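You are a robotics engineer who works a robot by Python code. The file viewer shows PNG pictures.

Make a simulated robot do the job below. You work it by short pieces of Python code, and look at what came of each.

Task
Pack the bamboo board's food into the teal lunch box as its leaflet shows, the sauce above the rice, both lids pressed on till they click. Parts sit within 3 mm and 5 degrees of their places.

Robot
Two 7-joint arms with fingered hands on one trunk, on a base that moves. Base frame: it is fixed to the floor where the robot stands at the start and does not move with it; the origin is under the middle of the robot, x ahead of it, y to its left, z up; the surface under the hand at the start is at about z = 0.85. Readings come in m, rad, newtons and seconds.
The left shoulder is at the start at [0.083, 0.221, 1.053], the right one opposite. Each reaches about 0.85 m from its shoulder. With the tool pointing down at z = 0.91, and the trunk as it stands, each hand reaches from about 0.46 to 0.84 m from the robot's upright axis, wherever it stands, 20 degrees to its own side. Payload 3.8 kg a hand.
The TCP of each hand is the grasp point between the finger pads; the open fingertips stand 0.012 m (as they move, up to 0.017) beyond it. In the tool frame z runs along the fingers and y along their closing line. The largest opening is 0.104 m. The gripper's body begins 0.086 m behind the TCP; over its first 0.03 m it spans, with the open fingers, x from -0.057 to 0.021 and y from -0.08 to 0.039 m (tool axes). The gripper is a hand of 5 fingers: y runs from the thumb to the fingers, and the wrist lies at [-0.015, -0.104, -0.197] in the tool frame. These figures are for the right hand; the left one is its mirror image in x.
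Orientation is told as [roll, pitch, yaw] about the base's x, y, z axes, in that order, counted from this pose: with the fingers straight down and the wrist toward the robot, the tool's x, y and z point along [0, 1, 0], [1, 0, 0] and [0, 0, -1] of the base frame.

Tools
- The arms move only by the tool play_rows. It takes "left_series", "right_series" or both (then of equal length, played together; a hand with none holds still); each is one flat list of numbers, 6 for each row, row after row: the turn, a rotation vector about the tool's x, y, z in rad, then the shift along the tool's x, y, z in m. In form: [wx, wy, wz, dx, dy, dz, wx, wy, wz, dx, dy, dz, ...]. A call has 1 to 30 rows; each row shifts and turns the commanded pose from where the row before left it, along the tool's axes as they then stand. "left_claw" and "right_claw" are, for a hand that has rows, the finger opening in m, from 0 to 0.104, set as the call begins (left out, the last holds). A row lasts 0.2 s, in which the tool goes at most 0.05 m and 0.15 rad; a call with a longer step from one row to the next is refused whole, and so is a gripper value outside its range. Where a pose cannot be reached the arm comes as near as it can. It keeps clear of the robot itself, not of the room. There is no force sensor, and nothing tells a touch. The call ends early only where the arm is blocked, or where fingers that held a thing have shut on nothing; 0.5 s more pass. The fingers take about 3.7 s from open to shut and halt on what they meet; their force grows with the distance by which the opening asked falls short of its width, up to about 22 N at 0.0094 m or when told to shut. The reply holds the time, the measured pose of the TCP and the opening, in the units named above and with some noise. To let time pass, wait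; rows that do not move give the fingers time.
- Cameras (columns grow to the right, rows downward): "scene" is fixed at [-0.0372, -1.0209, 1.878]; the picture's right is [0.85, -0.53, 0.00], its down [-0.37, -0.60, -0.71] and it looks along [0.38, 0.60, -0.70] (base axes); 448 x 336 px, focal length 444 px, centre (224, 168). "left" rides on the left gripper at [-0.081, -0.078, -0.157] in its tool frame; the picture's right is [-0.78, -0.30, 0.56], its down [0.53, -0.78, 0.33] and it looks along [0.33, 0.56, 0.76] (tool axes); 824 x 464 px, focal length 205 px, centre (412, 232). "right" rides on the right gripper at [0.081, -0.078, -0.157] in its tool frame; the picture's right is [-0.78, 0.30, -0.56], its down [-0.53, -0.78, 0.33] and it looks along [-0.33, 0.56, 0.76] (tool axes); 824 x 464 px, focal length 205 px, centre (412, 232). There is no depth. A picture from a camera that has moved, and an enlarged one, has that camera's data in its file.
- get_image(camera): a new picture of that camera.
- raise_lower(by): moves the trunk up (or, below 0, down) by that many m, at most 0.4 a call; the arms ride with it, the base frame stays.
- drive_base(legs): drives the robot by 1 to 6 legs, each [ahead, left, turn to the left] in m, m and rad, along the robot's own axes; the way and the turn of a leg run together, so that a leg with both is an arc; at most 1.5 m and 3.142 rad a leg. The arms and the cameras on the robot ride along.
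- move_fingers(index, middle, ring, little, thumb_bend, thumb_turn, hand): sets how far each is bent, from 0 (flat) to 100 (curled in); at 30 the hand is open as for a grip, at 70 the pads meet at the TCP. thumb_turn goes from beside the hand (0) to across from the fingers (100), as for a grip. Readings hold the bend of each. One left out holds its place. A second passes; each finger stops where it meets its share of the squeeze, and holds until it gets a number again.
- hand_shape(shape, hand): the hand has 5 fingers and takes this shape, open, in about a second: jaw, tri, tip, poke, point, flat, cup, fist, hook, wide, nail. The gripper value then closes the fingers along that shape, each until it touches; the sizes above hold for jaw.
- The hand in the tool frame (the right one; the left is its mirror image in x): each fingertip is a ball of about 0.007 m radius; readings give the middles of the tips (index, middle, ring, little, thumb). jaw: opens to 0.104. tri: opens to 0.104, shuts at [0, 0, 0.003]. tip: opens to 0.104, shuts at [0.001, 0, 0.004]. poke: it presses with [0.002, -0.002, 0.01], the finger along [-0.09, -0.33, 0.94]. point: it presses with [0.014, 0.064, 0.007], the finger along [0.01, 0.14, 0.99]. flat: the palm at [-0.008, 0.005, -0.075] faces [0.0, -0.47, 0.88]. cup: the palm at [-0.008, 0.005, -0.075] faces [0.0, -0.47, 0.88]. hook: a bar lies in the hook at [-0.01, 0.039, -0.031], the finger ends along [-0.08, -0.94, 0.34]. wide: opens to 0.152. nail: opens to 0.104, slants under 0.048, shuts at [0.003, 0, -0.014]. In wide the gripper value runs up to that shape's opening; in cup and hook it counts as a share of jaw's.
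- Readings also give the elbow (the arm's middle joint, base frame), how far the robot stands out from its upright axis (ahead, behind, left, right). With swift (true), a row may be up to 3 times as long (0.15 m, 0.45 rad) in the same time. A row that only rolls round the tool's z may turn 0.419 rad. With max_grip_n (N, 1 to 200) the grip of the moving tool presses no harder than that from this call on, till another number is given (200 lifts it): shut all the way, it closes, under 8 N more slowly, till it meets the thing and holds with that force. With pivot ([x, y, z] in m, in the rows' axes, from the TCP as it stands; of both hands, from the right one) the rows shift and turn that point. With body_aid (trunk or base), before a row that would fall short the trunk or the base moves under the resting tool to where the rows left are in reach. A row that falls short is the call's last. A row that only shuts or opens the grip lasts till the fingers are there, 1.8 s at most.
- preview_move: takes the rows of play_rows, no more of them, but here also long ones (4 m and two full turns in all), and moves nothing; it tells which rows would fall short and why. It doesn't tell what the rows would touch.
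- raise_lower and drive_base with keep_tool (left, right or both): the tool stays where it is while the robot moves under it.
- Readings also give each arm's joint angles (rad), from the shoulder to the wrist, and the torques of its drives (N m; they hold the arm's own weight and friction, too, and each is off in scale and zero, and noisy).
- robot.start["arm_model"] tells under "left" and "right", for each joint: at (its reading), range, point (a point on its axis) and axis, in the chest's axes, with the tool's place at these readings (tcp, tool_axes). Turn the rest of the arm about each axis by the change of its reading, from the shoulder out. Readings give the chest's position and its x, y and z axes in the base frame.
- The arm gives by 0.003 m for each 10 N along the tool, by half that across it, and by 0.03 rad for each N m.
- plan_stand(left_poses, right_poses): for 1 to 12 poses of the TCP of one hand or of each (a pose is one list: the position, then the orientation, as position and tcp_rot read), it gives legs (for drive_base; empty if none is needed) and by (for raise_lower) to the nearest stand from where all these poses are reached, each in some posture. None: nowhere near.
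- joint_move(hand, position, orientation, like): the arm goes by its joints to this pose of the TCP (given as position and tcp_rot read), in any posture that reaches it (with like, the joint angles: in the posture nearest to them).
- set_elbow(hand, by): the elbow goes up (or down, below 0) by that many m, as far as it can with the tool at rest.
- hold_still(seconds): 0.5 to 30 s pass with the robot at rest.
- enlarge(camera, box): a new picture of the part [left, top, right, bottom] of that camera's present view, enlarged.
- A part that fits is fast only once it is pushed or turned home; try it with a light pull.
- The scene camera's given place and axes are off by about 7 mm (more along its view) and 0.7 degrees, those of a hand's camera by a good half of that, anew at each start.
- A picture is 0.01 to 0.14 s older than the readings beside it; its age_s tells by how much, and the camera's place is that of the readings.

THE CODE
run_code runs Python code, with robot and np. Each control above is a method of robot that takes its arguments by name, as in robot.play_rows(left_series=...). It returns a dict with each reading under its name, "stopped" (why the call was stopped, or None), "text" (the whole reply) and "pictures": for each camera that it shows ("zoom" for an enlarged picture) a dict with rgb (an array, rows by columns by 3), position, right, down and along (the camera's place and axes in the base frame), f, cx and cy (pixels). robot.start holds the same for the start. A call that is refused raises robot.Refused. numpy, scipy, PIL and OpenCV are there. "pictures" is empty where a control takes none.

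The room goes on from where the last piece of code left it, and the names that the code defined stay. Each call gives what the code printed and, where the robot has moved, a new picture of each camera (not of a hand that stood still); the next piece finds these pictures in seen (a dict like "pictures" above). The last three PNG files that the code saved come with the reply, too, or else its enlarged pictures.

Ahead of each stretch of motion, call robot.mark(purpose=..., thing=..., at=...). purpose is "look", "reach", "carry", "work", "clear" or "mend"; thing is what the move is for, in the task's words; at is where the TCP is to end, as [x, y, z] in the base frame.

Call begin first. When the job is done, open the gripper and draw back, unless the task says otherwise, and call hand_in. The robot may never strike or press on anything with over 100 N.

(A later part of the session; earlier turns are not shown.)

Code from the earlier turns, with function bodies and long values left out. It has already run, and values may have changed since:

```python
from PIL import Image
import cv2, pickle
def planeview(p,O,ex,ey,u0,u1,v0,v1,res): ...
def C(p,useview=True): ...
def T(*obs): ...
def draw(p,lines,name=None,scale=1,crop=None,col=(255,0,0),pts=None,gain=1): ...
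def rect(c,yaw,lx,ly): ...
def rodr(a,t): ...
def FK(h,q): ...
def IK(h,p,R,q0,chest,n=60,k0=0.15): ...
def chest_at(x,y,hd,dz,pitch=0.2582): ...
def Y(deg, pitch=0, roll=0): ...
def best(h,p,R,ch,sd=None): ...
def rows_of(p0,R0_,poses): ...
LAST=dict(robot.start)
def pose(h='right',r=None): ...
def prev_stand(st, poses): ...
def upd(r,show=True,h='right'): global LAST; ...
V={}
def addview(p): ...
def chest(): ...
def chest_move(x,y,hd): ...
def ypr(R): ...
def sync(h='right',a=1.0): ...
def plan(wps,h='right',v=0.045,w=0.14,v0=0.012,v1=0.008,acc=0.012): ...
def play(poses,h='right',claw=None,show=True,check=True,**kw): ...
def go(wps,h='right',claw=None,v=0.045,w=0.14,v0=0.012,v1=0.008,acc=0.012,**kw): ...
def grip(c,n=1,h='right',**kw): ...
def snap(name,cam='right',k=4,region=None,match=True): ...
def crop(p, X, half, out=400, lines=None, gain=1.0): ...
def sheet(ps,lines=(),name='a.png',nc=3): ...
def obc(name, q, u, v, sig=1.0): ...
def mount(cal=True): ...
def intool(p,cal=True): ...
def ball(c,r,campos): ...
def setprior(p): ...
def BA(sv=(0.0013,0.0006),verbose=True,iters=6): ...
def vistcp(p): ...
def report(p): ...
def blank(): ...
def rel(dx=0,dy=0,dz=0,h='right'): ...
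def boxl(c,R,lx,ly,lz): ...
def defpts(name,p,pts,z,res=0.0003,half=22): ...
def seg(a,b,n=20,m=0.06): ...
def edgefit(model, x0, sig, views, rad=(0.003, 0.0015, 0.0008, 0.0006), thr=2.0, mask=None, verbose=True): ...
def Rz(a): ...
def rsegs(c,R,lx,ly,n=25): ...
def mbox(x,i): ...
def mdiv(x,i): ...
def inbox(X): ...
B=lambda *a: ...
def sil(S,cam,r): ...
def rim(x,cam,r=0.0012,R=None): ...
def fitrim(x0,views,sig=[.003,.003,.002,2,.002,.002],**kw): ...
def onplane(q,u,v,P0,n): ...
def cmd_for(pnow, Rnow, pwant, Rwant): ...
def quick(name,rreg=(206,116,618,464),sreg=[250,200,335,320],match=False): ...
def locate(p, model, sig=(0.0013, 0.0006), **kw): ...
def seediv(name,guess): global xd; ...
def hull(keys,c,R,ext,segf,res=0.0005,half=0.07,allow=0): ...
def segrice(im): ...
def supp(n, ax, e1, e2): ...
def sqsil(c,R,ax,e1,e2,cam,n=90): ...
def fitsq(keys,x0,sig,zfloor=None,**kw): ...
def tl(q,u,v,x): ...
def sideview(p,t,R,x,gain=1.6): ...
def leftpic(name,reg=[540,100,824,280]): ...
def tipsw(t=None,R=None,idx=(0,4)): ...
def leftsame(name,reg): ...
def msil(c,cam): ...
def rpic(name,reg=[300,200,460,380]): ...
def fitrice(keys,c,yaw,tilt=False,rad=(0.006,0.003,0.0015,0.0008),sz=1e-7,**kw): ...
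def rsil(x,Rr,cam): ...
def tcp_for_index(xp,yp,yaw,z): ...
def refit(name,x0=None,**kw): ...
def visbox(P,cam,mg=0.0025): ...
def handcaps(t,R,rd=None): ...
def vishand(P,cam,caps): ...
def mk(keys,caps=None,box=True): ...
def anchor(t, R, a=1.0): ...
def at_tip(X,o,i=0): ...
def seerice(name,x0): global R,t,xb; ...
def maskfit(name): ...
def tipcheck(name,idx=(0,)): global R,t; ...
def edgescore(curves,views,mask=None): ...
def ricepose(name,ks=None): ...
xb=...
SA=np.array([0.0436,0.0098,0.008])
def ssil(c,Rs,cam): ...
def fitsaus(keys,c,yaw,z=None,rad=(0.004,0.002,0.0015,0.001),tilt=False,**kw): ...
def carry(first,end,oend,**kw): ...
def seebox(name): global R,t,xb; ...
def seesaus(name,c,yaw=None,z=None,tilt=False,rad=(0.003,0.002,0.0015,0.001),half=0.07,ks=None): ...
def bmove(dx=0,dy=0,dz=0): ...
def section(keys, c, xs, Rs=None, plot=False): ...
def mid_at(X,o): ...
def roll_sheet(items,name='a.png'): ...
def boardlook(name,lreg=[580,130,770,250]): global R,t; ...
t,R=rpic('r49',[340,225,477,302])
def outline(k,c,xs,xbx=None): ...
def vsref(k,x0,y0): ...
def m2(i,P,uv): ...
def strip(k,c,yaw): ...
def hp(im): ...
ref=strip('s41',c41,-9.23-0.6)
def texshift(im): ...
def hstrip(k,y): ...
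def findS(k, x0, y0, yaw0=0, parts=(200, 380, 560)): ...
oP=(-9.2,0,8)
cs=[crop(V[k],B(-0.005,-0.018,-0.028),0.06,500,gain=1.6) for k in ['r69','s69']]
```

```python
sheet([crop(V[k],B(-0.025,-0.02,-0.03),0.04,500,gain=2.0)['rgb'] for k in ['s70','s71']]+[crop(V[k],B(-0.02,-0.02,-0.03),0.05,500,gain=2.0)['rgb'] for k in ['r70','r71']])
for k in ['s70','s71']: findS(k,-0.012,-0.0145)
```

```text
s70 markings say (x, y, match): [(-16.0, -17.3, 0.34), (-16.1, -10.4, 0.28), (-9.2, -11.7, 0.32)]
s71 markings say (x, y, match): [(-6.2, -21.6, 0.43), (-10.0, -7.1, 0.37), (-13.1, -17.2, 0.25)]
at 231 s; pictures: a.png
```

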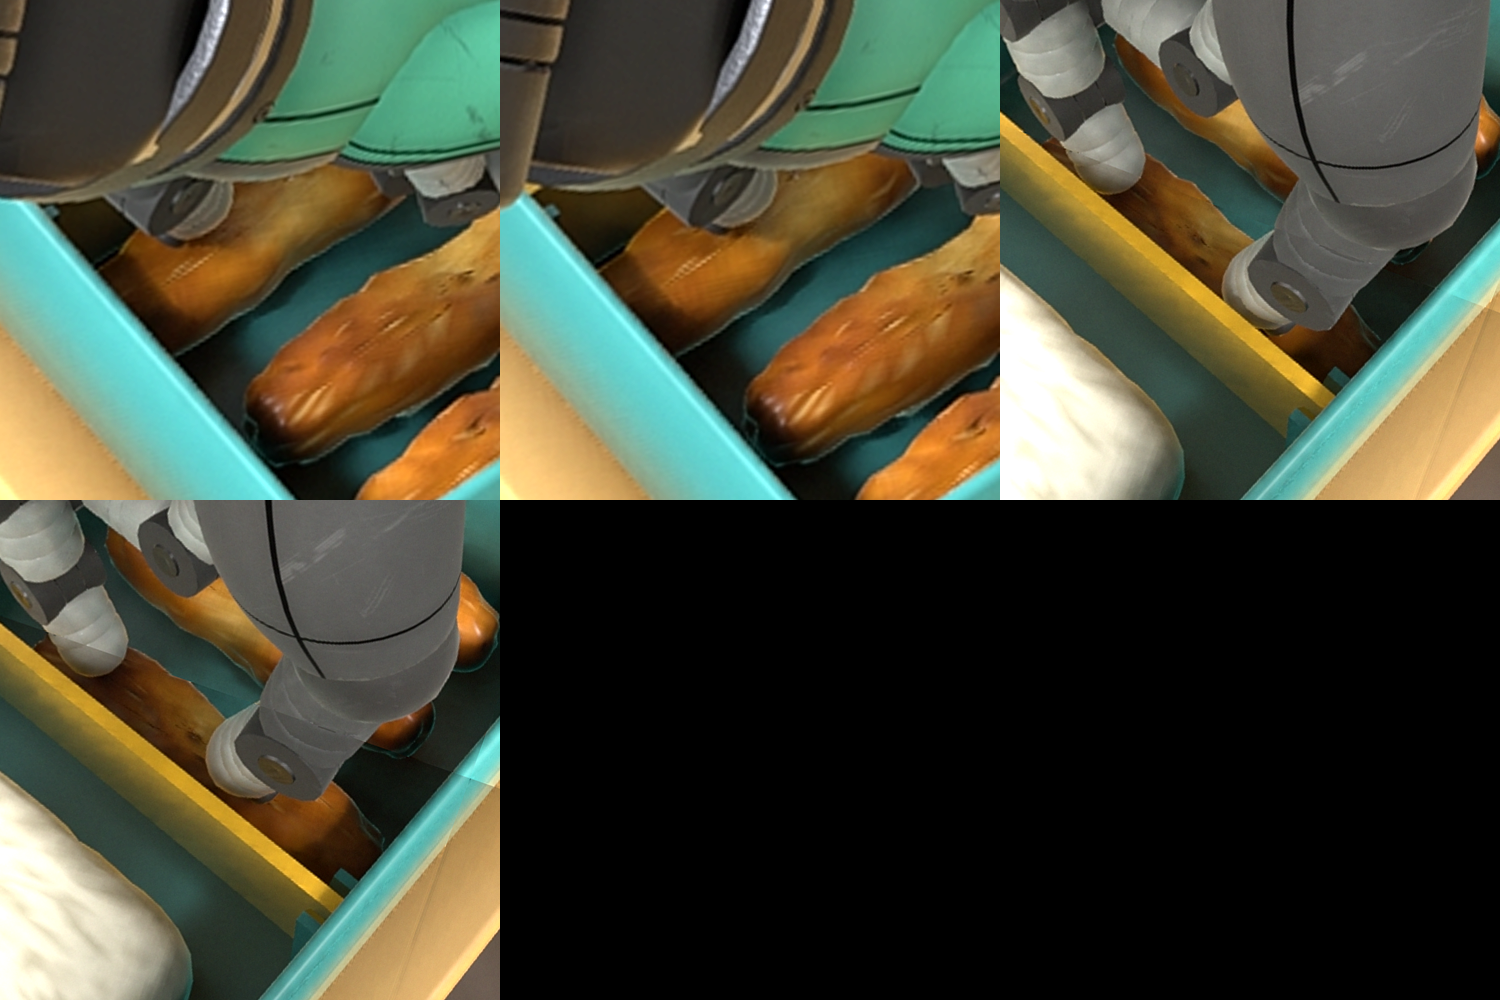

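```python
print(SA)
for k,p in V.items():
    if k[0]=='r' and 'read' in p:
        rd=p['read']; print(k,rd.get('right_shape'),rd.get('right_gripper_width'),np.round(rd['right_position'],3),np.degrees(rd['right_tcp_rot']).round(0),p['rgb'].shape)
```

```text
[0.0436 0.0098 0.008 ]
r1 jaw 0.1038 [ 0.369 -0.34   1.262] [0. 0. 0.] (1856, 3296, 3)
r2 jaw 0.1038 [ 0.563 -0.141  1.264] [ 0. -0. 10.] (1856, 3296, 3)
r3 jaw 0.1038 [ 0.628 -0.057  1.264] [ 0. -0. 20.] (1856, 3296, 3)
r4 jaw 0.0286 [0.7  0.03 1.04] [-0.  0. 55.] (1856, 3296, 3)
r5 jaw 0.0286 [0.78  0.25  0.925] [-0.  0. 83.] (1856, 3296, 3)
r6 jaw 0.0 [0.782 0.249 0.89 ] [-0.  0. 83.] (1856, 3296, 3)
r7 jaw 0.0 [0.751 0.12  1.009] [-0. -0. 58.] (1856, 3296, 3)
r8 jaw 0.0 [ 0.446 -0.572  0.94 ] [ -0.   0. -99.] (1856, 3296, 3)
r9 jaw 0.0 [ 0.444 -0.574  0.927] [  0.   2. -98.] (1856, 3296, 3)
r10 jaw 0.0 [ 0.444 -0.572  0.897] [  0.   2. -98.] (1856, 3296, 3)
r11 jaw 0.0 [ 0.444 -0.574  0.883] [  0.   2. -98.] (1856, 3296, 3)
r0 jaw 0.1038 [ 0.37  -0.34   1.093] [0. 0. 0.] (1856, 3296, 3)
r12 jaw 0.02 [ 0.46  -0.556  0.965] [  0.   0. -94.] (1856, 3296, 3)
r13 tri 0.0596 [ 0.64  -0.291  1.029] [  0.   0. -40.] (1856, 3296, 3)
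r14 tip 0.0966 [0.728 0.007 0.914] [-0.  0. 50.] (1856, 3296, 3)
r15 tip 0.0848 [0.731 0.006 0.881] [-0.  0. 50.] (1080, 960, 3)
r16 tip 0.0809 [0.723 0.001 0.883] [ 0. -0. 29.] (1856, 3296, 3)
r17 tip 0.0838 [ 0.708 -0.     0.884] [ 0.  0. 12.] (1080, 960, 3)
r18 tip 0.0466 [ 0.723 -0.     0.886] [0. 0. 5.] (1080, 960, 3)
r19 tip 0.0425 [ 0.722 -0.002  0.912] [ 0. -0.  5.] (1080, 960, 3)
r21 tip 0.0219 [ 0.721 -0.014  0.944] [0. 0. 4.] (1856, 3296, 3)
r22 tri 0.0647 [ 0.727 -0.003  0.908] [-0.  0.  4.] (1080, 960, 3)
r23 tri 0.0481 [ 0.726 -0.004  0.875] [-0.  0.  4.] (630, 822, 3)
r24 tri 0.0436 [ 0.724 -0.004  0.885] [-0.  0.  4.] (630, 822, 3)
r25 tri 0.0434 [ 0.724 -0.004  0.885] [-0.  0.  4.] (630, 822, 3)
r26 tri 0.0432 [ 0.451 -0.526  0.918] [  0.  -0. -99.] (1856, 3296, 3)
r27 tri 0.0455 [ 0.452 -0.526  0.891] [   0.   -0. -100.] (1856, 3296, 3)
r28 tri 0.0506 [ 0.452 -0.526  0.891] [   0.   -0. -100.] (1856, 3296, 3)
r29 poke 0.0001 [ 0.488 -0.531  0.938] [  5.  -0. -99.] (1856, 3296, 3)
r30 poke 0.0001 [ 0.494 -0.528  0.882] [ 11.  -0. -99.] (1856, 3296, 3)
r31 poke 0.0001 [ 0.496 -0.529  0.932] [  5.  -0. -99.] (1856, 3296, 3)
r32 poke 0.0001 [ 0.401 -0.514  0.892] [ -3.   0. -99.] (1856, 3296, 3)
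r33 poke 0.0001 [ 0.402 -0.515  0.886] [ -3.   0. -99.] (1856, 3296, 3)
r34 poke 0.0001 [ 0.405 -0.516  0.887] [ -3.   0. -99.] (1856, 3296, 3)
r35 tip 0.0302 [0.756 0.07  0.898] [-0.  0. 83.] (1856, 3296, 3)
r36 tip 0.026 [0.729 0.08  0.873] [-0.  0. 83.] (1856, 3296, 3)
r37 tip 0.0145 [0.728 0.08  0.873] [-0.  0. 83.] (462, 822, 3)
r38 tip 0.0143 [0.73  0.082 0.882] [-0.  0. 83.] (462, 822, 3)
r39 tip 0.0146 [ 0.44  -0.612  0.926] [  0.   0. -99.] (1856, 3296, 3)
r40 tip 0.0147 [ 0.44  -0.611  0.866] [  0.  -0. -99.] (1856, 3296, 3)
r41 tip 0.0415 [ 0.442 -0.586  0.892] [-11.  -0.  -9.] (1856, 3296, 3)
r42 tip 0.0415 [ 0.438 -0.619  0.868] [-11.  -0.  -9.] (1856, 3296, 3)
r43 tip 0.0415 [ 0.44  -0.614  0.867] [-11.  -0.  -9.] (1856, 3296, 3)
r44 tip 0.0419 [ 0.436 -0.626  0.867] [-15.  -0.  -9.] (1856, 3296, 3)
r45 tip 0.0424 [ 0.434 -0.645  0.883] [-15.  -1.  -9.] (1856, 3296, 3)
r46 tip 0.0413 [ 0.436 -0.634  0.883] [-15.  -1.  -9.] (1856, 3296, 3)
r47 tip 0.0426 [ 0.472 -0.595  0.956] [-0. -0. -9.] (1856, 3296, 3)
r48 tip 0.0278 [0.752 0.117 0.904] [-0.  0. 77.] (1856, 3296, 3)
r49 tip 0.0172 [0.754 0.117 0.902] [-0.  0. 77.] (462, 822, 3)
r50 tip 0.0169 [ 0.438 -0.603  0.925] [  0.   0. -99.] (1856, 3296, 3)
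r51 tip 0.0224 [ 0.44  -0.605  0.878] [  0.  -0. -99.] (1856, 3296, 3)
r52 tip 0.0421 [ 0.438 -0.62   0.887] [-13.  -1.  -9.] (1856, 3296, 3)
r53 tip 0.0421 [ 0.44  -0.607  0.869] [-13.  -1.  -9.] (1856, 3296, 3)
r54 tip 0.0421 [ 0.489 -0.584  0.961] [ 0.  0. -9.] (1856, 3296, 3)
r55 tip 0.0421 [ 0.438 -0.607  0.87 ] [-13.  -1.  -8.] (1856, 3296, 3)
r56 tip 0.0421 [ 0.441 -0.601  0.868] [-13.  -1.  -8.] (1856, 3296, 3)
r57 tip 0.0421 [ 0.499 -0.578  0.966] [-0.  0. -9.] (1856, 3296, 3)
r58 tip 0.0265 [0.731 0.185 0.903] [-0.  0. 11.] (1856, 3296, 3)
r59 tip 0.0171 [ 0.44  -0.609  0.925] [ -0.   0. -99.] (1856, 3296, 3)
r60 tip 0.018 [ 0.437 -0.611  0.882] [  0.   0. -98.] (1856, 3296, 3)
r61 tip 0.0209 [ 0.502 -0.547  0.973] [  0.  -0. -75.] (1856, 3296, 3)
r62 tip 0.0184 [ 0.438 -0.61   0.885] [  0.  -0. -97.] (1856, 3296, 3)
r63 tip 0.0241 [ 0.438 -0.61   0.88 ] [  0.  -0. -97.] (1856, 3296, 3)
r64 tip 0.0271 [ 0.526 -0.509  0.989] [  0.  -0. -45.] (1856, 3296, 3)
r65 tri 0.0961 [ 0.388 -0.579  0.891] [11. -0. -9.] (1856, 3296, 3)
r66 tri 0.0961 [ 0.389 -0.578  0.878] [11. -0. -9.] (1856, 3296, 3)
r67 tri 0.0955 [ 0.386 -0.582  0.877] [11. -0. -9.] (1856, 3296, 3)
r68 tip 0.0423 [ 0.445 -0.58   0.895] [ 8. -1. -9.] (1856, 3296, 3)
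r69 tip 0.0261 [ 0.434 -0.577  0.883] [ 8. -0. -9.] (1856, 3296, 3)
r70 tip 0.0261 [ 0.434 -0.577  0.883] [ 8. -0. -9.] (1856, 3296, 3)
r71 tip 0.0274 [ 0.44  -0.58   0.883] [ 8. -0. -9.] (1856, 3296, 3)
at 231 s; pictures: none, as the robot has not moved
```

```python
ims=[]
for k in ['r14','r15','r22','r13','r68','r64']:
    p=V[k]; rd=p['read']
    tt_,RR_=np.array(rd['right_position']),Y(*np.degrees(rd['right_tcp_rot'])[::-1])
    im=planeview(p,tt_+RR_[:,0]*0.007,RR_[:,1],RR_[:,2],-0.08,0.08,-0.06,0.02,0.0002)
    im=np.clip(im*1.5,0,255).astype(np.uint8)[:400,:800].copy()
    for yy in range(-80,81,10):
        cv2.line(im,((yy+80)*5,0),((yy+80)*5,400),(255,255,0) if yy%50==0 else (90,140,140),1)
    for zz in range(-60,21,10):
        cv2.line(im,(0,(zz+60)*5),(800,(zz+60)*5),(255,255,0) if zz==0 else (90,140,140),1)
    for i in (0,4):
        f=np.array(rd['right_fingertips'][i])*1000; cv2.circle(im,(int((f[1]+80)*5),int((f[2]+60)*5)),35,(255,0,0),1)
    cv2.putText(im,'%s %.3f'%(k,rd['right_gripper_width']),(300,390),0,0.7,(255,255,255),2)
    ims.append(im)
sheet(ims,nc=2)
```

```text
at 231 s; pictures: a.png
```

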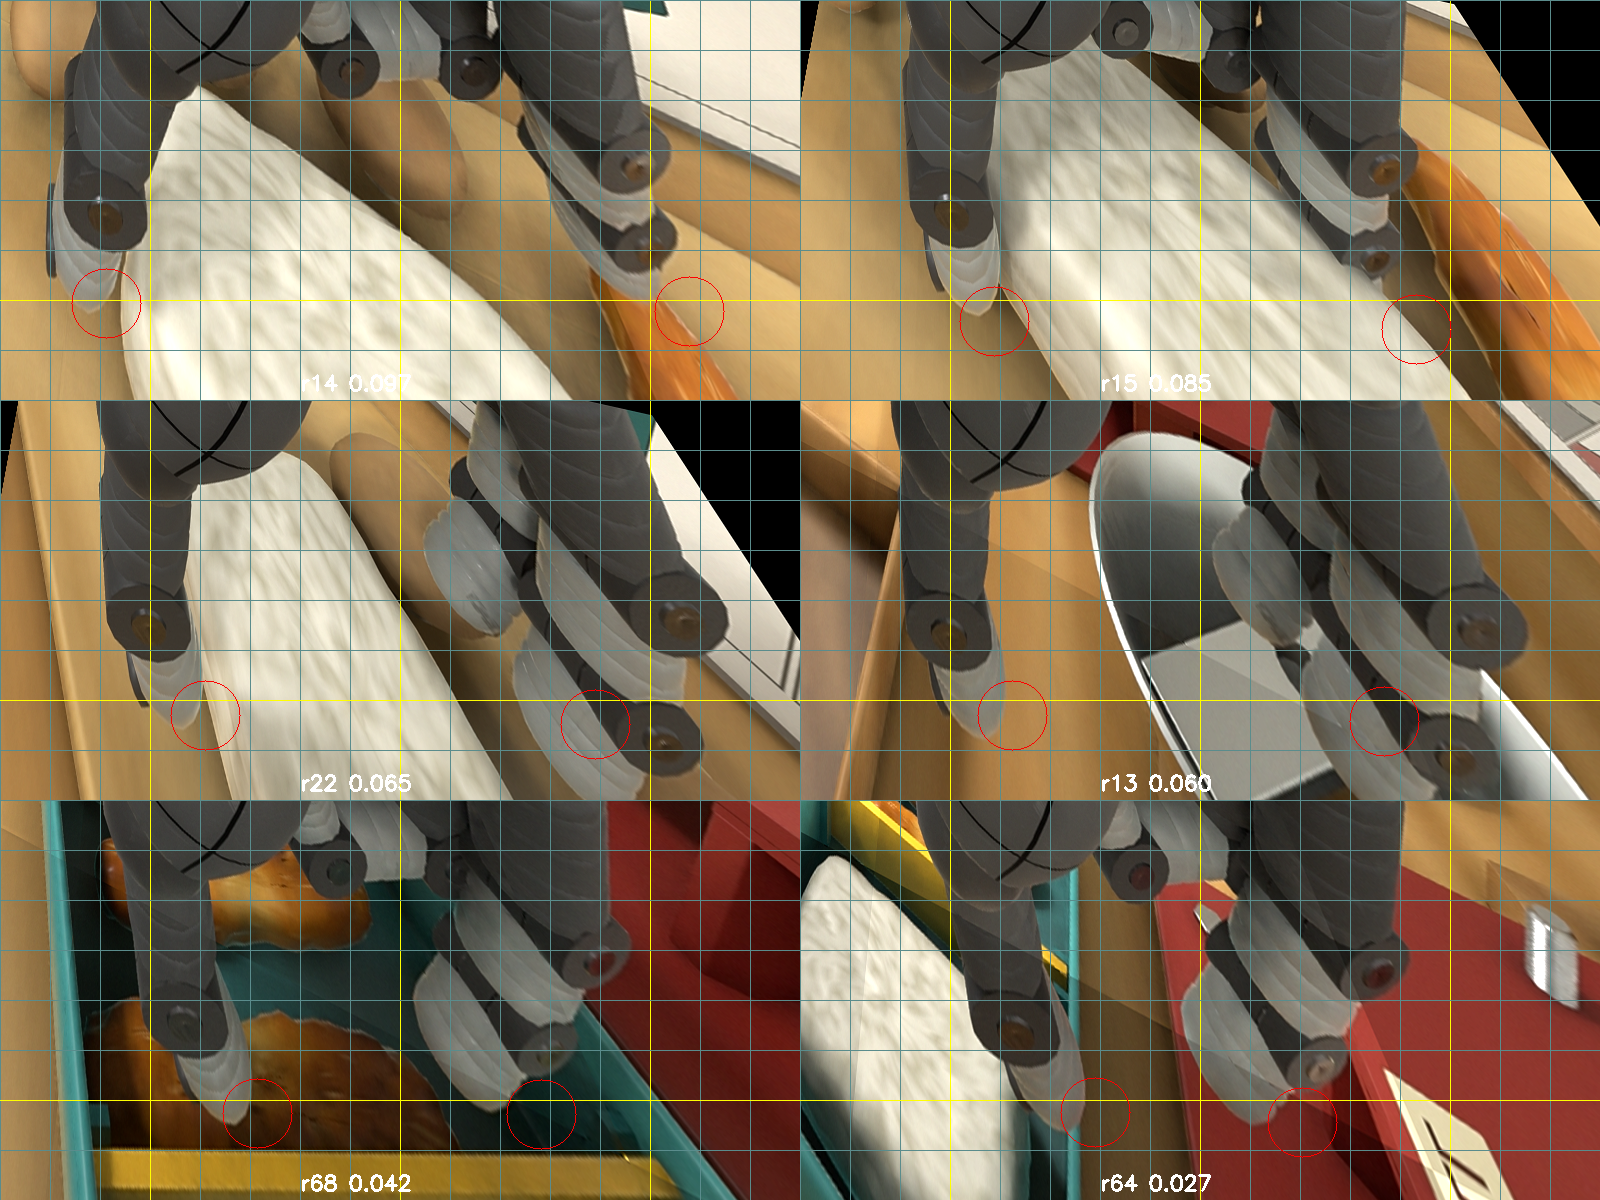

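```python
D=np.array([[p['read']['right_bend'][4],p['read']['right_fingertips'][4][1],p['read']['right_fingertips'][4][2],p['read']['right_bend'][0],p['read']['right_fingertips'][0][1],p['read']['right_fingertips'][0][0],p['read']['right_gripper_width']] for k,p in V.items() if k[0]=='r' and 'read' in p and p['read'].get('right_shape')=='tip'])
print(np.unique(D.round(4),axis=0)[:12])
oQ=(-9.1,0,4)
robot.mark(purpose='mend',thing='sausage',at=[float(v) for v in B(0,-0.015,-0.018)])
go([(bmove(0,0,0.008),None)],v=0.008)
go([(B(0.001,-0.0150,-0.007),oQ)],claw=0.078,v=0.002)
grip(0.078,1)
seebox('72')
sheet([crop(V[k],B(-0.005,-0.02,-0.025),0.07,750,gain=1.6)['rgb'] for k in ['r72','s72']])
findS('s72',-0.012,-0.0145)
```

```text
[[35.     -0.0587  0.0007 30.      0.0578  0.0004  0.0966]
 [39.     -0.0504  0.0029 37.      0.0486 -0.0003  0.0838]
 [39.     -0.0504  0.0029 38.      0.0477  0.0006  0.0809]
 [42.     -0.0411  0.0043 38.      0.0433 -0.0006  0.0848]
 [52.     -0.0311  0.0031 52.      0.0304 -0.0013  0.0466]
 [53.     -0.0295  0.0023 53.      0.0279  0.0003  0.0413]
 [54.     -0.0296  0.003  53.      0.0294  0.0003  0.0425]
 [54.     -0.029   0.0026 53.      0.0279  0.0003  0.0415]
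 [54.     -0.029   0.0026 53.      0.0279  0.0003  0.0419]
 [54.     -0.029   0.0026 53.      0.0279  0.0003  0.0424]
 [54.     -0.0285  0.0027 53.      0.0282 -0.0003  0.0423]
 [54.     -0.0283  0.0031 53.      0.028  -0.0005  0.0421]]
t 231.5 stopped: None | pos [0.4394, -0.5798, 0.8899] rpy [ 7.8 -0.1 -9.3] w 0.0258
   q [-0.747, 0.663, 1.487, 1.035, 1.454, -1.314, -0.942] tau [-7.14, 8.75, 4.6, 2.45, 0.71, 0.27, -0.01] elbow [0.193, -0.3033, 1.0925] base [0.1683, 0.1386, 0.346] chest [0.154, 0.1325, 1.2419]
   rows 2 meas-cmd mm [-1.4 -0.2  0.8] deg [-0.14 -0.11 -0.21]
t 232.5 stopped: None | pos [0.4435, -0.5825, 0.8894] rpy [ 3.8 -0.3 -9.2] w 0.0786
   q [-0.749, 0.632, 1.471, 1.11, 1.414, -1.262, -0.929] tau [-5.91, 7.94, 4.62, 2.61, 0.69, 0.43, 0.01] elbow [0.1876, -0.2993, 1.087] base [0.1683, 0.1386, 0.346] chest [0.1545, 0.1321, 1.2432]
   rows 3 meas-cmd mm [-1.5 -0.2  0.7] deg [-0.12 -0.29 -0.16]
t 232.8 stopped: None | pos [0.4436, -0.5824, 0.8893] rpy [ 3.8 -0.3 -9.2] w 0.0792
   q [-0.749, 0.632, 1.471, 1.11, 1.414, -1.262, -0.929] tau [-6.05, 7.85, 4.62, 2.3, 0.69, 0.37, -0.01] elbow [0.1886, -0.2988, 1.0883] base [0.1682, 0.1386, 0.346] chest [0.1545, 0.1321, 1.2432]
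   rows 1 meas-cmd mm [-1.4 -0.1  0.6] deg [-0.12 -0.29 -0.16]
   bend [40.0, 93.0, 95.0, 96.0, 39.0, 99.0] tips [[-0.0004, 0.0455, 0.0039], [-0.0087, -0.004, -0.0464], [-0.0248, -0.0072, -0.0553], [-0.038, -0.0085, -0.0618], [-0.0005, -0.0467, 0.0028]]
[ 0.4465 -0.5673  0.8957 -9.138 ]
seen tcp [ 0.4441 -0.5824  0.8891] [-9.33 -0.34  3.94] | minus cmd [-0.9 -0.1  0.4] [-0.23 -0.34 -0.06]
tips [array([ 45.6, -15.6, -10.2]), array([-46.6, -15.5,  -9.7])]
s72 markings say (x, y, match): [(-11.4, -15.0, 0.49), (-11.6, -14.0, 0.8), (-11.9, -13.2, 0.75)]
at 233 s; pictures: scene, right, z.png, a.png
```

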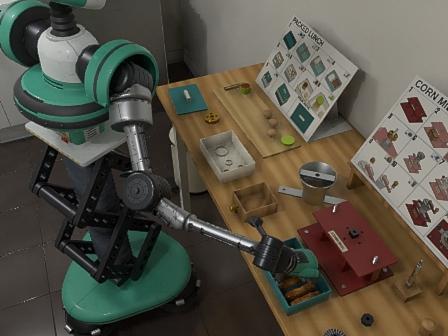

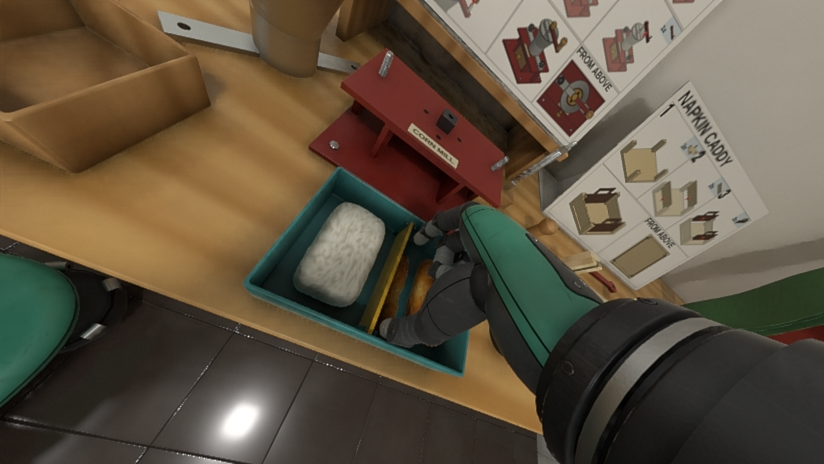

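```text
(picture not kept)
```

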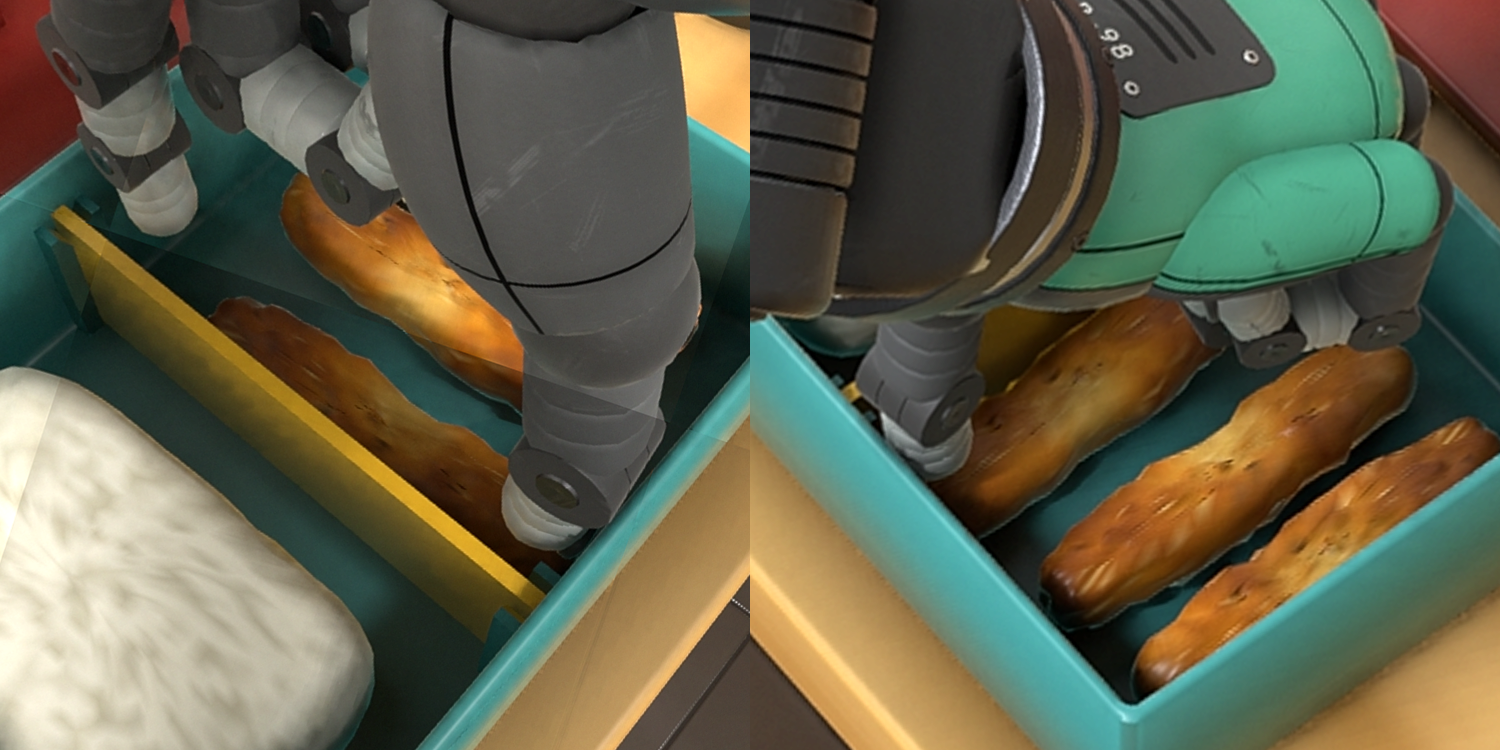

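```python
qr,qs=[crop(V[k],B(-0.005,-0.02,-0.025),0.07,750,gain=1.6) for k in ['r72','s72']]
def ont(q,u,v,x):
    d=q['along']+(u-q['cx'])/q['f']*q['right']+(v-q['cy'])/q['f']*q['down']; o=q['position']; s=((t+R[:,0]*x-o)@R[:,0])/(d@R[:,0]); X=o+s*d
    return (inbox(X)*1000).round(1),(R.T@(X-t)*1000).round(1)
for x in (0.006,0.008,0.010,0.012): print('thumb IP near',x,ont(qr,556,488,x))
for x in (-0.006,-0.008,-0.010): print('thumb IP far',x,ont(qs,205,413,x))
for x in (0.006,0.008,0.010,0.012): print('index DIP',x,ont(qr,100,163,x))
for x in (0.010,0.013,0.016): print('index PIP',x,ont(qr,66,67,x))
im=[planeview(C(V['r72']),B(0,-0.0165,0),Rz(xb[3])[:,0],np.array([0,0,-1.]),-0.07,0.07,-0.03,0.045,0.0001)]
Image.fromarray(np.clip(im[0]*1.7,0,255).astype(np.uint8)).save('a.png')
```

```text
thumb IP near 0.006 (array([-49.3, -10.1,   6.9]), array([  6. , -49.3, -13.4]))
thumb IP near 0.008 (array([-49.9,  -8.3,  10.9]), array([  8. , -49.9, -17.2]))
thumb IP near 0.01 (array([-50.5,  -6.6,  14.8]), array([ 10. , -50.5, -21. ]))
thumb IP near 0.012 (array([-51.2,  -4.9,  18.7]), array([ 12. , -51.1, -24.8]))
thumb IP far -0.006 (array([-45.8, -21.9,   4.5]), array([ -6. , -45.7, -11.8]))
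thumb IP far -0.008 (array([-47.4, -24.3,   9. ]), array([ -8. , -47.4, -16.5]))
thumb IP far -0.01 (array([-49.1, -26.6,  13.5]), array([-10. , -49. , -21.1]))
index DIP 0.006 (array([53. , -9.8, -1.5]), array([ 6. , 53. , -4.4]))
index DIP 0.008 (array([49.7, -8.1,  2.6]), array([ 8. , 49.7, -8.4]))
index DIP 0.01 (array([46.4, -6.3,  6.8]), array([ 10. ,  46.4, -12.4]))
index DIP 0.012 (array([43.2, -4.6, 10.9]), array([ 12. ,  43.2, -16.4]))
index PIP 0.01 (array([49.9, -7.7, 26.1]), array([ 10. ,  50. , -31.8]))
index PIP 0.013 (array([44.8, -5. , 31.6]), array([ 13. ,  44.9, -37.1]))
index PIP 0.016 (array([39.8, -2.4, 37. ]), array([ 16. ,  39.9, -42.3]))
at 233 s; pictures: a.png
```

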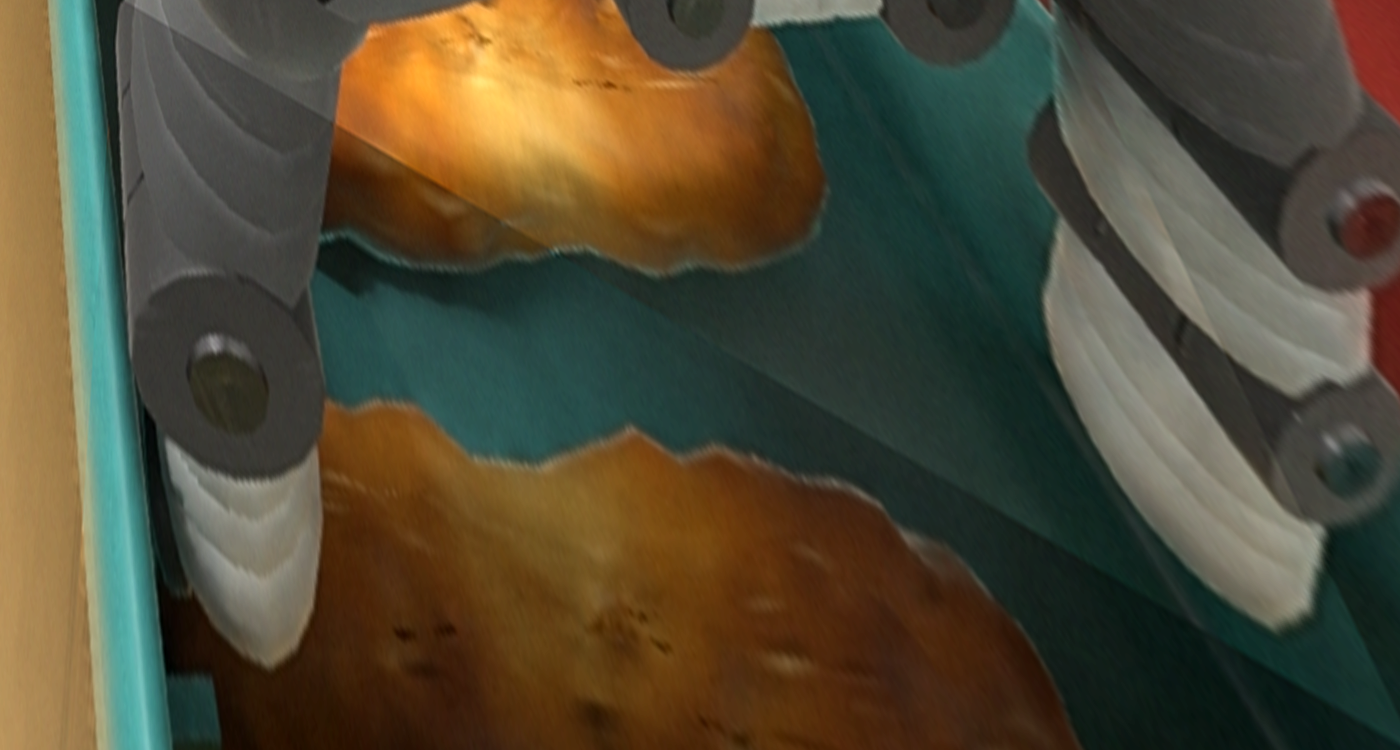

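```python
go([(bmove(0.0008,0,-0.0105),None)],v=0.004)
seebox('73')
sheet([crop(V[k],B(-0.005,-0.02,-0.025),0.07,750,gain=1.6)['rgb'] for k in ['r73','s73']])
findS('s73',-0.012,-0.0145)
```

```text
t 233.9 stopped: None | pos [0.4456, -0.5831, 0.8803] rpy [ 3.8 -0.2 -9.2] w 0.0792
   q [-0.735, 0.637, 1.456, 1.086, 1.41, -1.25, -0.946] tau [-6.01, 7.45, 3.6, 1.82, 0.33, 0.32, -0.02] elbow [0.1907, -0.2964, 1.0849] base [0.1683, 0.1386, 0.346] chest [0.1544, 0.1326, 1.2432]
   rows 3 meas-cmd mm [-0.2 -0.7  2.1] deg [-0.12 -0.17 -0.16]
[ 0.4464 -0.5673  0.8957 -9.1284]
seen tcp [ 0.4448 -0.5825  0.8805] [-9.29 -0.15  3.84] | minus cmd [-1.1 -0.   2.3] [-0.19 -0.15 -0.16]
tips [array([ 46.4, -15. , -19.2]), array([-45.9, -15.4, -18.2])]
s73 markings say (x, y, match): [(-11.3, -15.0, 0.39), (-11.4, -14.2, 0.83), (-14.9, -19.1, 0.32)]
at 234 s; pictures: scene, right, z.png, a.png
```

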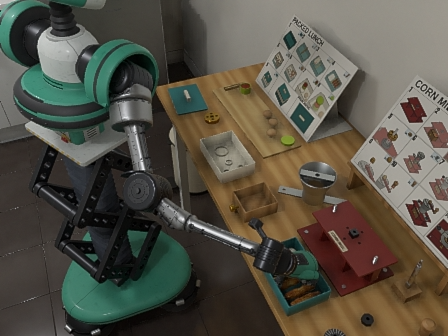

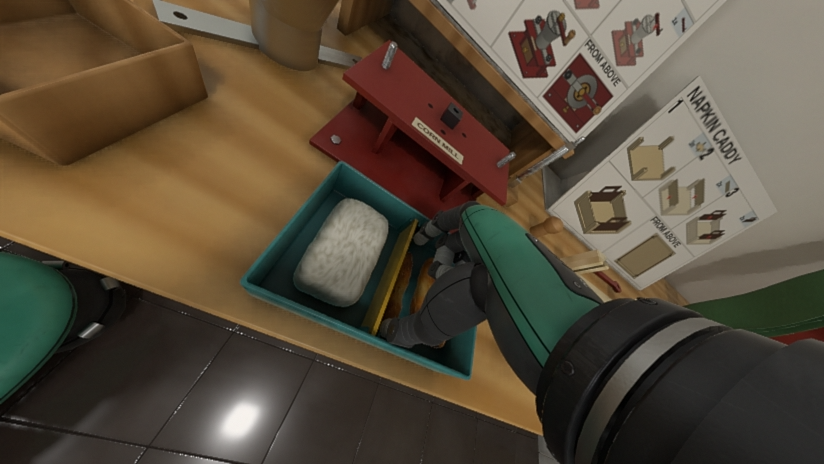

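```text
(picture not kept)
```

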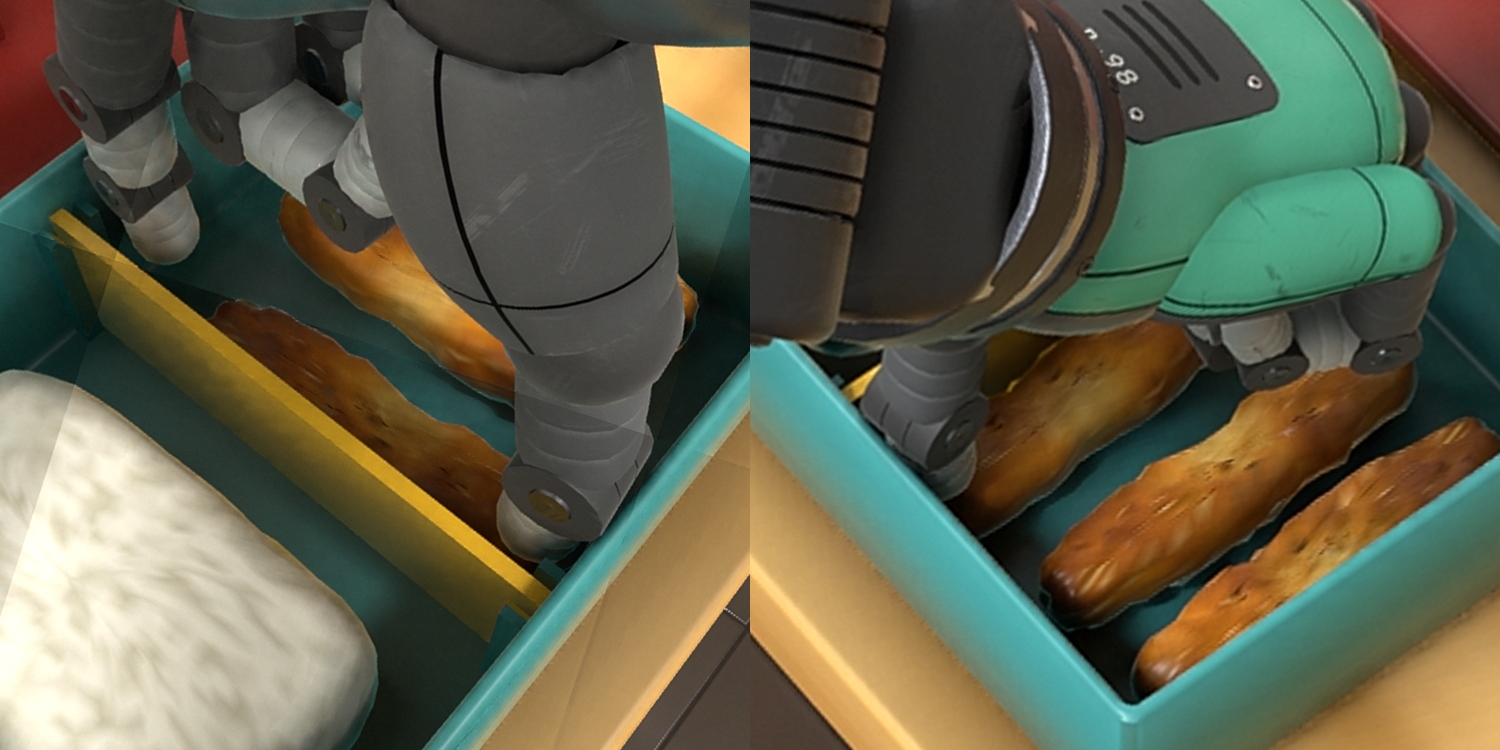

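```python
upd(robot.move_fingers(thumb_bend=46,hand='right')); print(LAST['right_bend'],LAST['right_fingertips'],LAST['right_shape'])
seebox('74')
sheet([crop(V[k],B(-0.005,-0.02,-0.025),0.07,750,gain=1.6)['rgb'] for k in ['r74','s74']])
findS('s74',-0.008,-0.0145);findS('s74',-0.002,-0.0145)
```

```text
t 234.8 stopped: None | pos [0.4434, -0.584, 0.8799] rpy [ 3.9 -0.2 -9.2] w 0.0673
   q [-0.735, 0.635, 1.456, 1.086, 1.41, -1.25, -0.946] tau [-5.81, 7.64, 3.77, 2.21, 0.63, 0.38, -0.03] elbow [0.1914, -0.2999, 1.0835] base [0.1682, 0.1386, 0.346] chest [0.1541, 0.1325, 1.2432]
[40.0, 93.0, 95.0, 96.0, 48.0, 100.0] [[0.0001, 0.0456, 0.0041], [-0.0087, -0.004, -0.0464], [-0.0248, -0.0072, -0.0553], [-0.038, -0.0085, -0.0618], [0.0017, -0.0371, 0.0026]] fingers
[ 0.4465 -0.5673  0.8957 -9.1304]
seen tcp [ 0.4441 -0.5827  0.88  ] [-9.25 -0.16  3.87] | minus cmd [-1.7 -0.2  1.8] [-0.15 -0.16 -0.13]
tips [array([ 45.7, -15.2, -19.6]), array([-37. , -13.6, -18.3])]
s74 markings say (x, y, match): [(-4.5, -10.5, 0.38), (-2.0, -12.6, 0.43), (-13.6, -7.1, 0.22)]
s74 markings say (x, y, match): [(-0.2, -13.1, 0.4), (-1.1, -12.6, 0.5), (2.9, -7.1, 0.3)]
at 235 s; pictures: scene, right, z.png, a.png
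```

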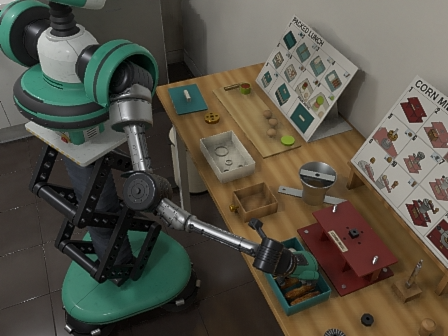

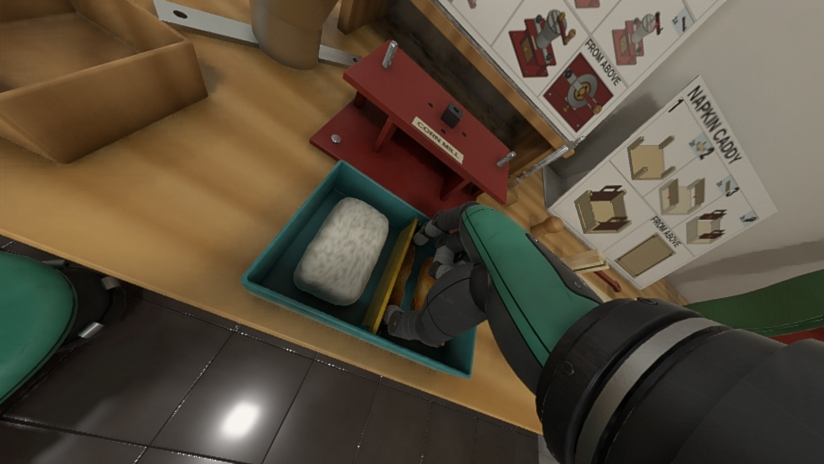

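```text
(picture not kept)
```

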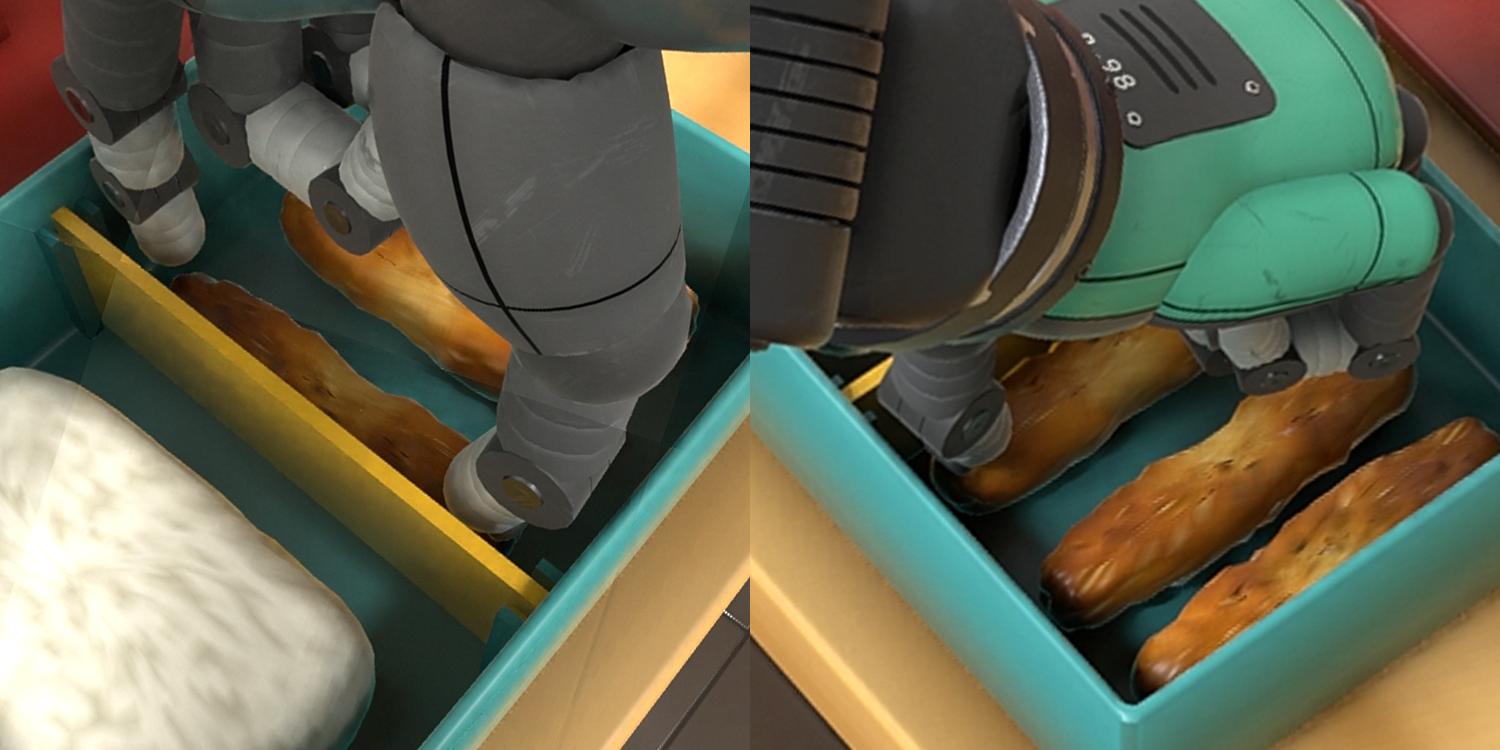

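```python
go([(bmove(0.0004,0,0.0045),None)],v=0.005)
upd(robot.move_fingers(thumb_bend=37,index=37,hand='right')); print(LAST['right_bend'],LAST['right_fingertips'],LAST['right_shape'])
seebox('75')
sheet([crop(V[k],B(-0.005,-0.02,-0.025),0.07,750,gain=1.6)['rgb'] for k in ['r75','s75']])
findS('s75',-0.001,-0.014)
```

```text
t 235.5 stopped: None | pos [0.4458, -0.5834, 0.8828] rpy [ 3.9 -0.2 -9.2] w 0.0657
   q [-0.737, 0.635, 1.459, 1.094, 1.41, -1.253, -0.937] tau [-5.69, 8.14, 4.99, 2.52, 0.76, 0.42, -0.03] elbow [0.1909, -0.3014, 1.0859] base [0.1683, 0.1385, 0.346] chest [0.1545, 0.1321, 1.2432]
   rows 1 meas-cmd mm [-0.4 -0.9  0.1] deg [-0.12 -0.23 -0.1 ]
t 236.8 stopped: None | pos [0.4463, -0.5831, 0.883] rpy [ 4.  -0.6 -9.1] w 0.081
   q [-0.737, 0.634, 1.463, 1.094, 1.414, -1.253, -0.942] tau [-6.37, 7.96, 4.68, 2.01, 0.42, 0.4, -0.01] elbow [0.1869, -0.2968, 1.0844] base [0.1683, 0.1386, 0.346] chest [0.1545, 0.1323, 1.2432]
[40.0, 93.0, 95.0, 96.0, 35.0, 100.0] [[0.0028, 0.0463, 0.0042], [-0.0087, -0.004, -0.0464], [-0.0248, -0.0072, -0.0553], [-0.038, -0.0085, -0.0618], [-0.0059, -0.0491, 0.0031]] fingers
[ 0.4467 -0.5681  0.8957 -7.1466]
seen tcp [ 0.4459 -0.5822  0.8835] [-9.13 -0.58  3.91] | minus cmd [-0.3  0.3  0.7] [-0.03 -0.58 -0.09]
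tips [array([ 47.4, -12.6, -15.8]), array([-48.2, -18. , -16.2])]
s75 markings say (x, y, match): [(1.6, -12.6, 0.78), (1.5, -12.0, 0.69), (-5.7, -8.6, 0.22)]
at 237 s; pictures: scene, right, z.png, a.png
```

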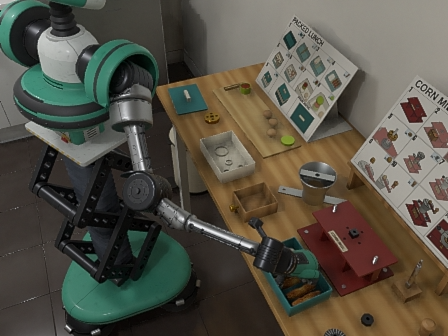

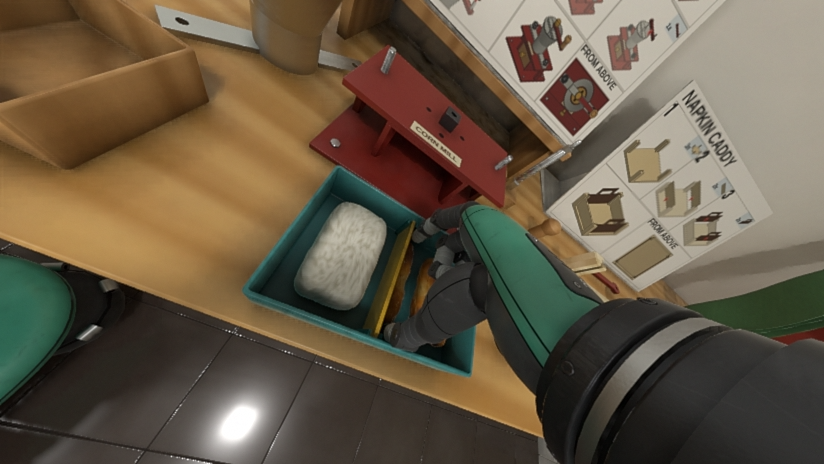

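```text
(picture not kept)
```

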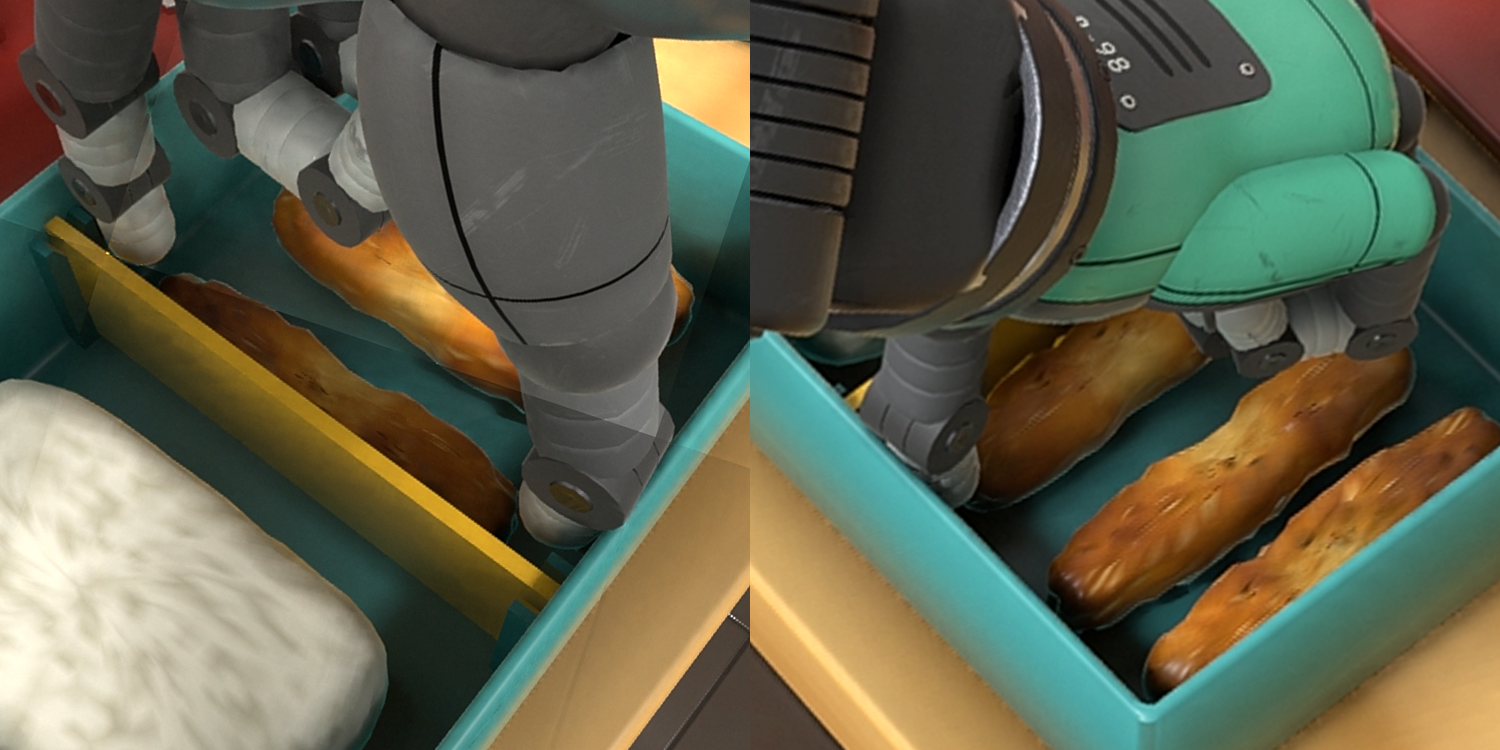

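```python
upd(robot.move_fingers(thumb_bend=39.5,index=40,hand='right')); print(LAST['right_bend'],LAST['right_fingertips'],LAST['right_shape'])
seebox('76')
sheet([crop(V[k],B(-0.005,-0.02,-0.025),0.07,750,gain=1.6)['rgb'] for k in ['r76','s76']])
findS('s76',0.001,-0.013);findS('s76',0.001,-0.071)
```

```text
t 238.0 stopped: None | pos [0.4457, -0.5839, 0.8828] rpy [ 3.9 -0.2 -9.2] w 0.0783
   q [-0.737, 0.634, 1.461, 1.094, 1.412, -1.253, -0.939] tau [-5.74, 8.5, 4.75, 2.56, 0.76, 0.54, -0.02] elbow [0.1895, -0.2987, 1.0869] base [0.1682, 0.1386, 0.346] chest [0.1543, 0.1322, 1.2432]
[40.0, 93.0, 95.0, 96.0, 41.0, 100.0] [[0.0012, 0.0467, 0.0028], [-0.0087, -0.004, -0.0464], [-0.0248, -0.0072, -0.0553], [-0.038, -0.0085, -0.0618], [-0.0012, -0.0469, 0.0029]] fingers
[ 0.4472 -0.5652  0.8957 -6.2116]
seen tcp [ 0.4453 -0.5822  0.8829] [-9.2  -0.37  3.92] | minus cmd [-0.9  0.3  0.2] [-0.1  -0.37 -0.08]
tips [array([ 46.7, -18.2, -15.2]), array([-46.9, -15.7, -16.1])]
s76 markings say (x, y, match): [(1.8, -12.7, 0.81), (0.1, -12.4, 0.36), (5.2, -8.0, 0.28)]
s76 markings say (x, y, match): [(1.1, -72.5, 0.69), (1.0, -72.0, 0.93), (1.0, -71.5, 0.76)]
at 238 s; pictures: scene, z.png, a.png
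```

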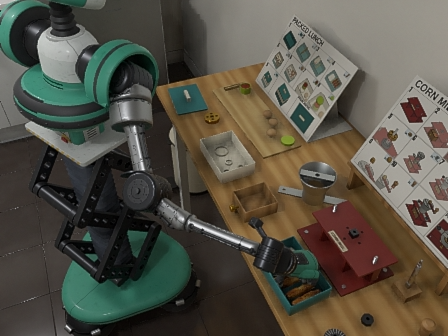

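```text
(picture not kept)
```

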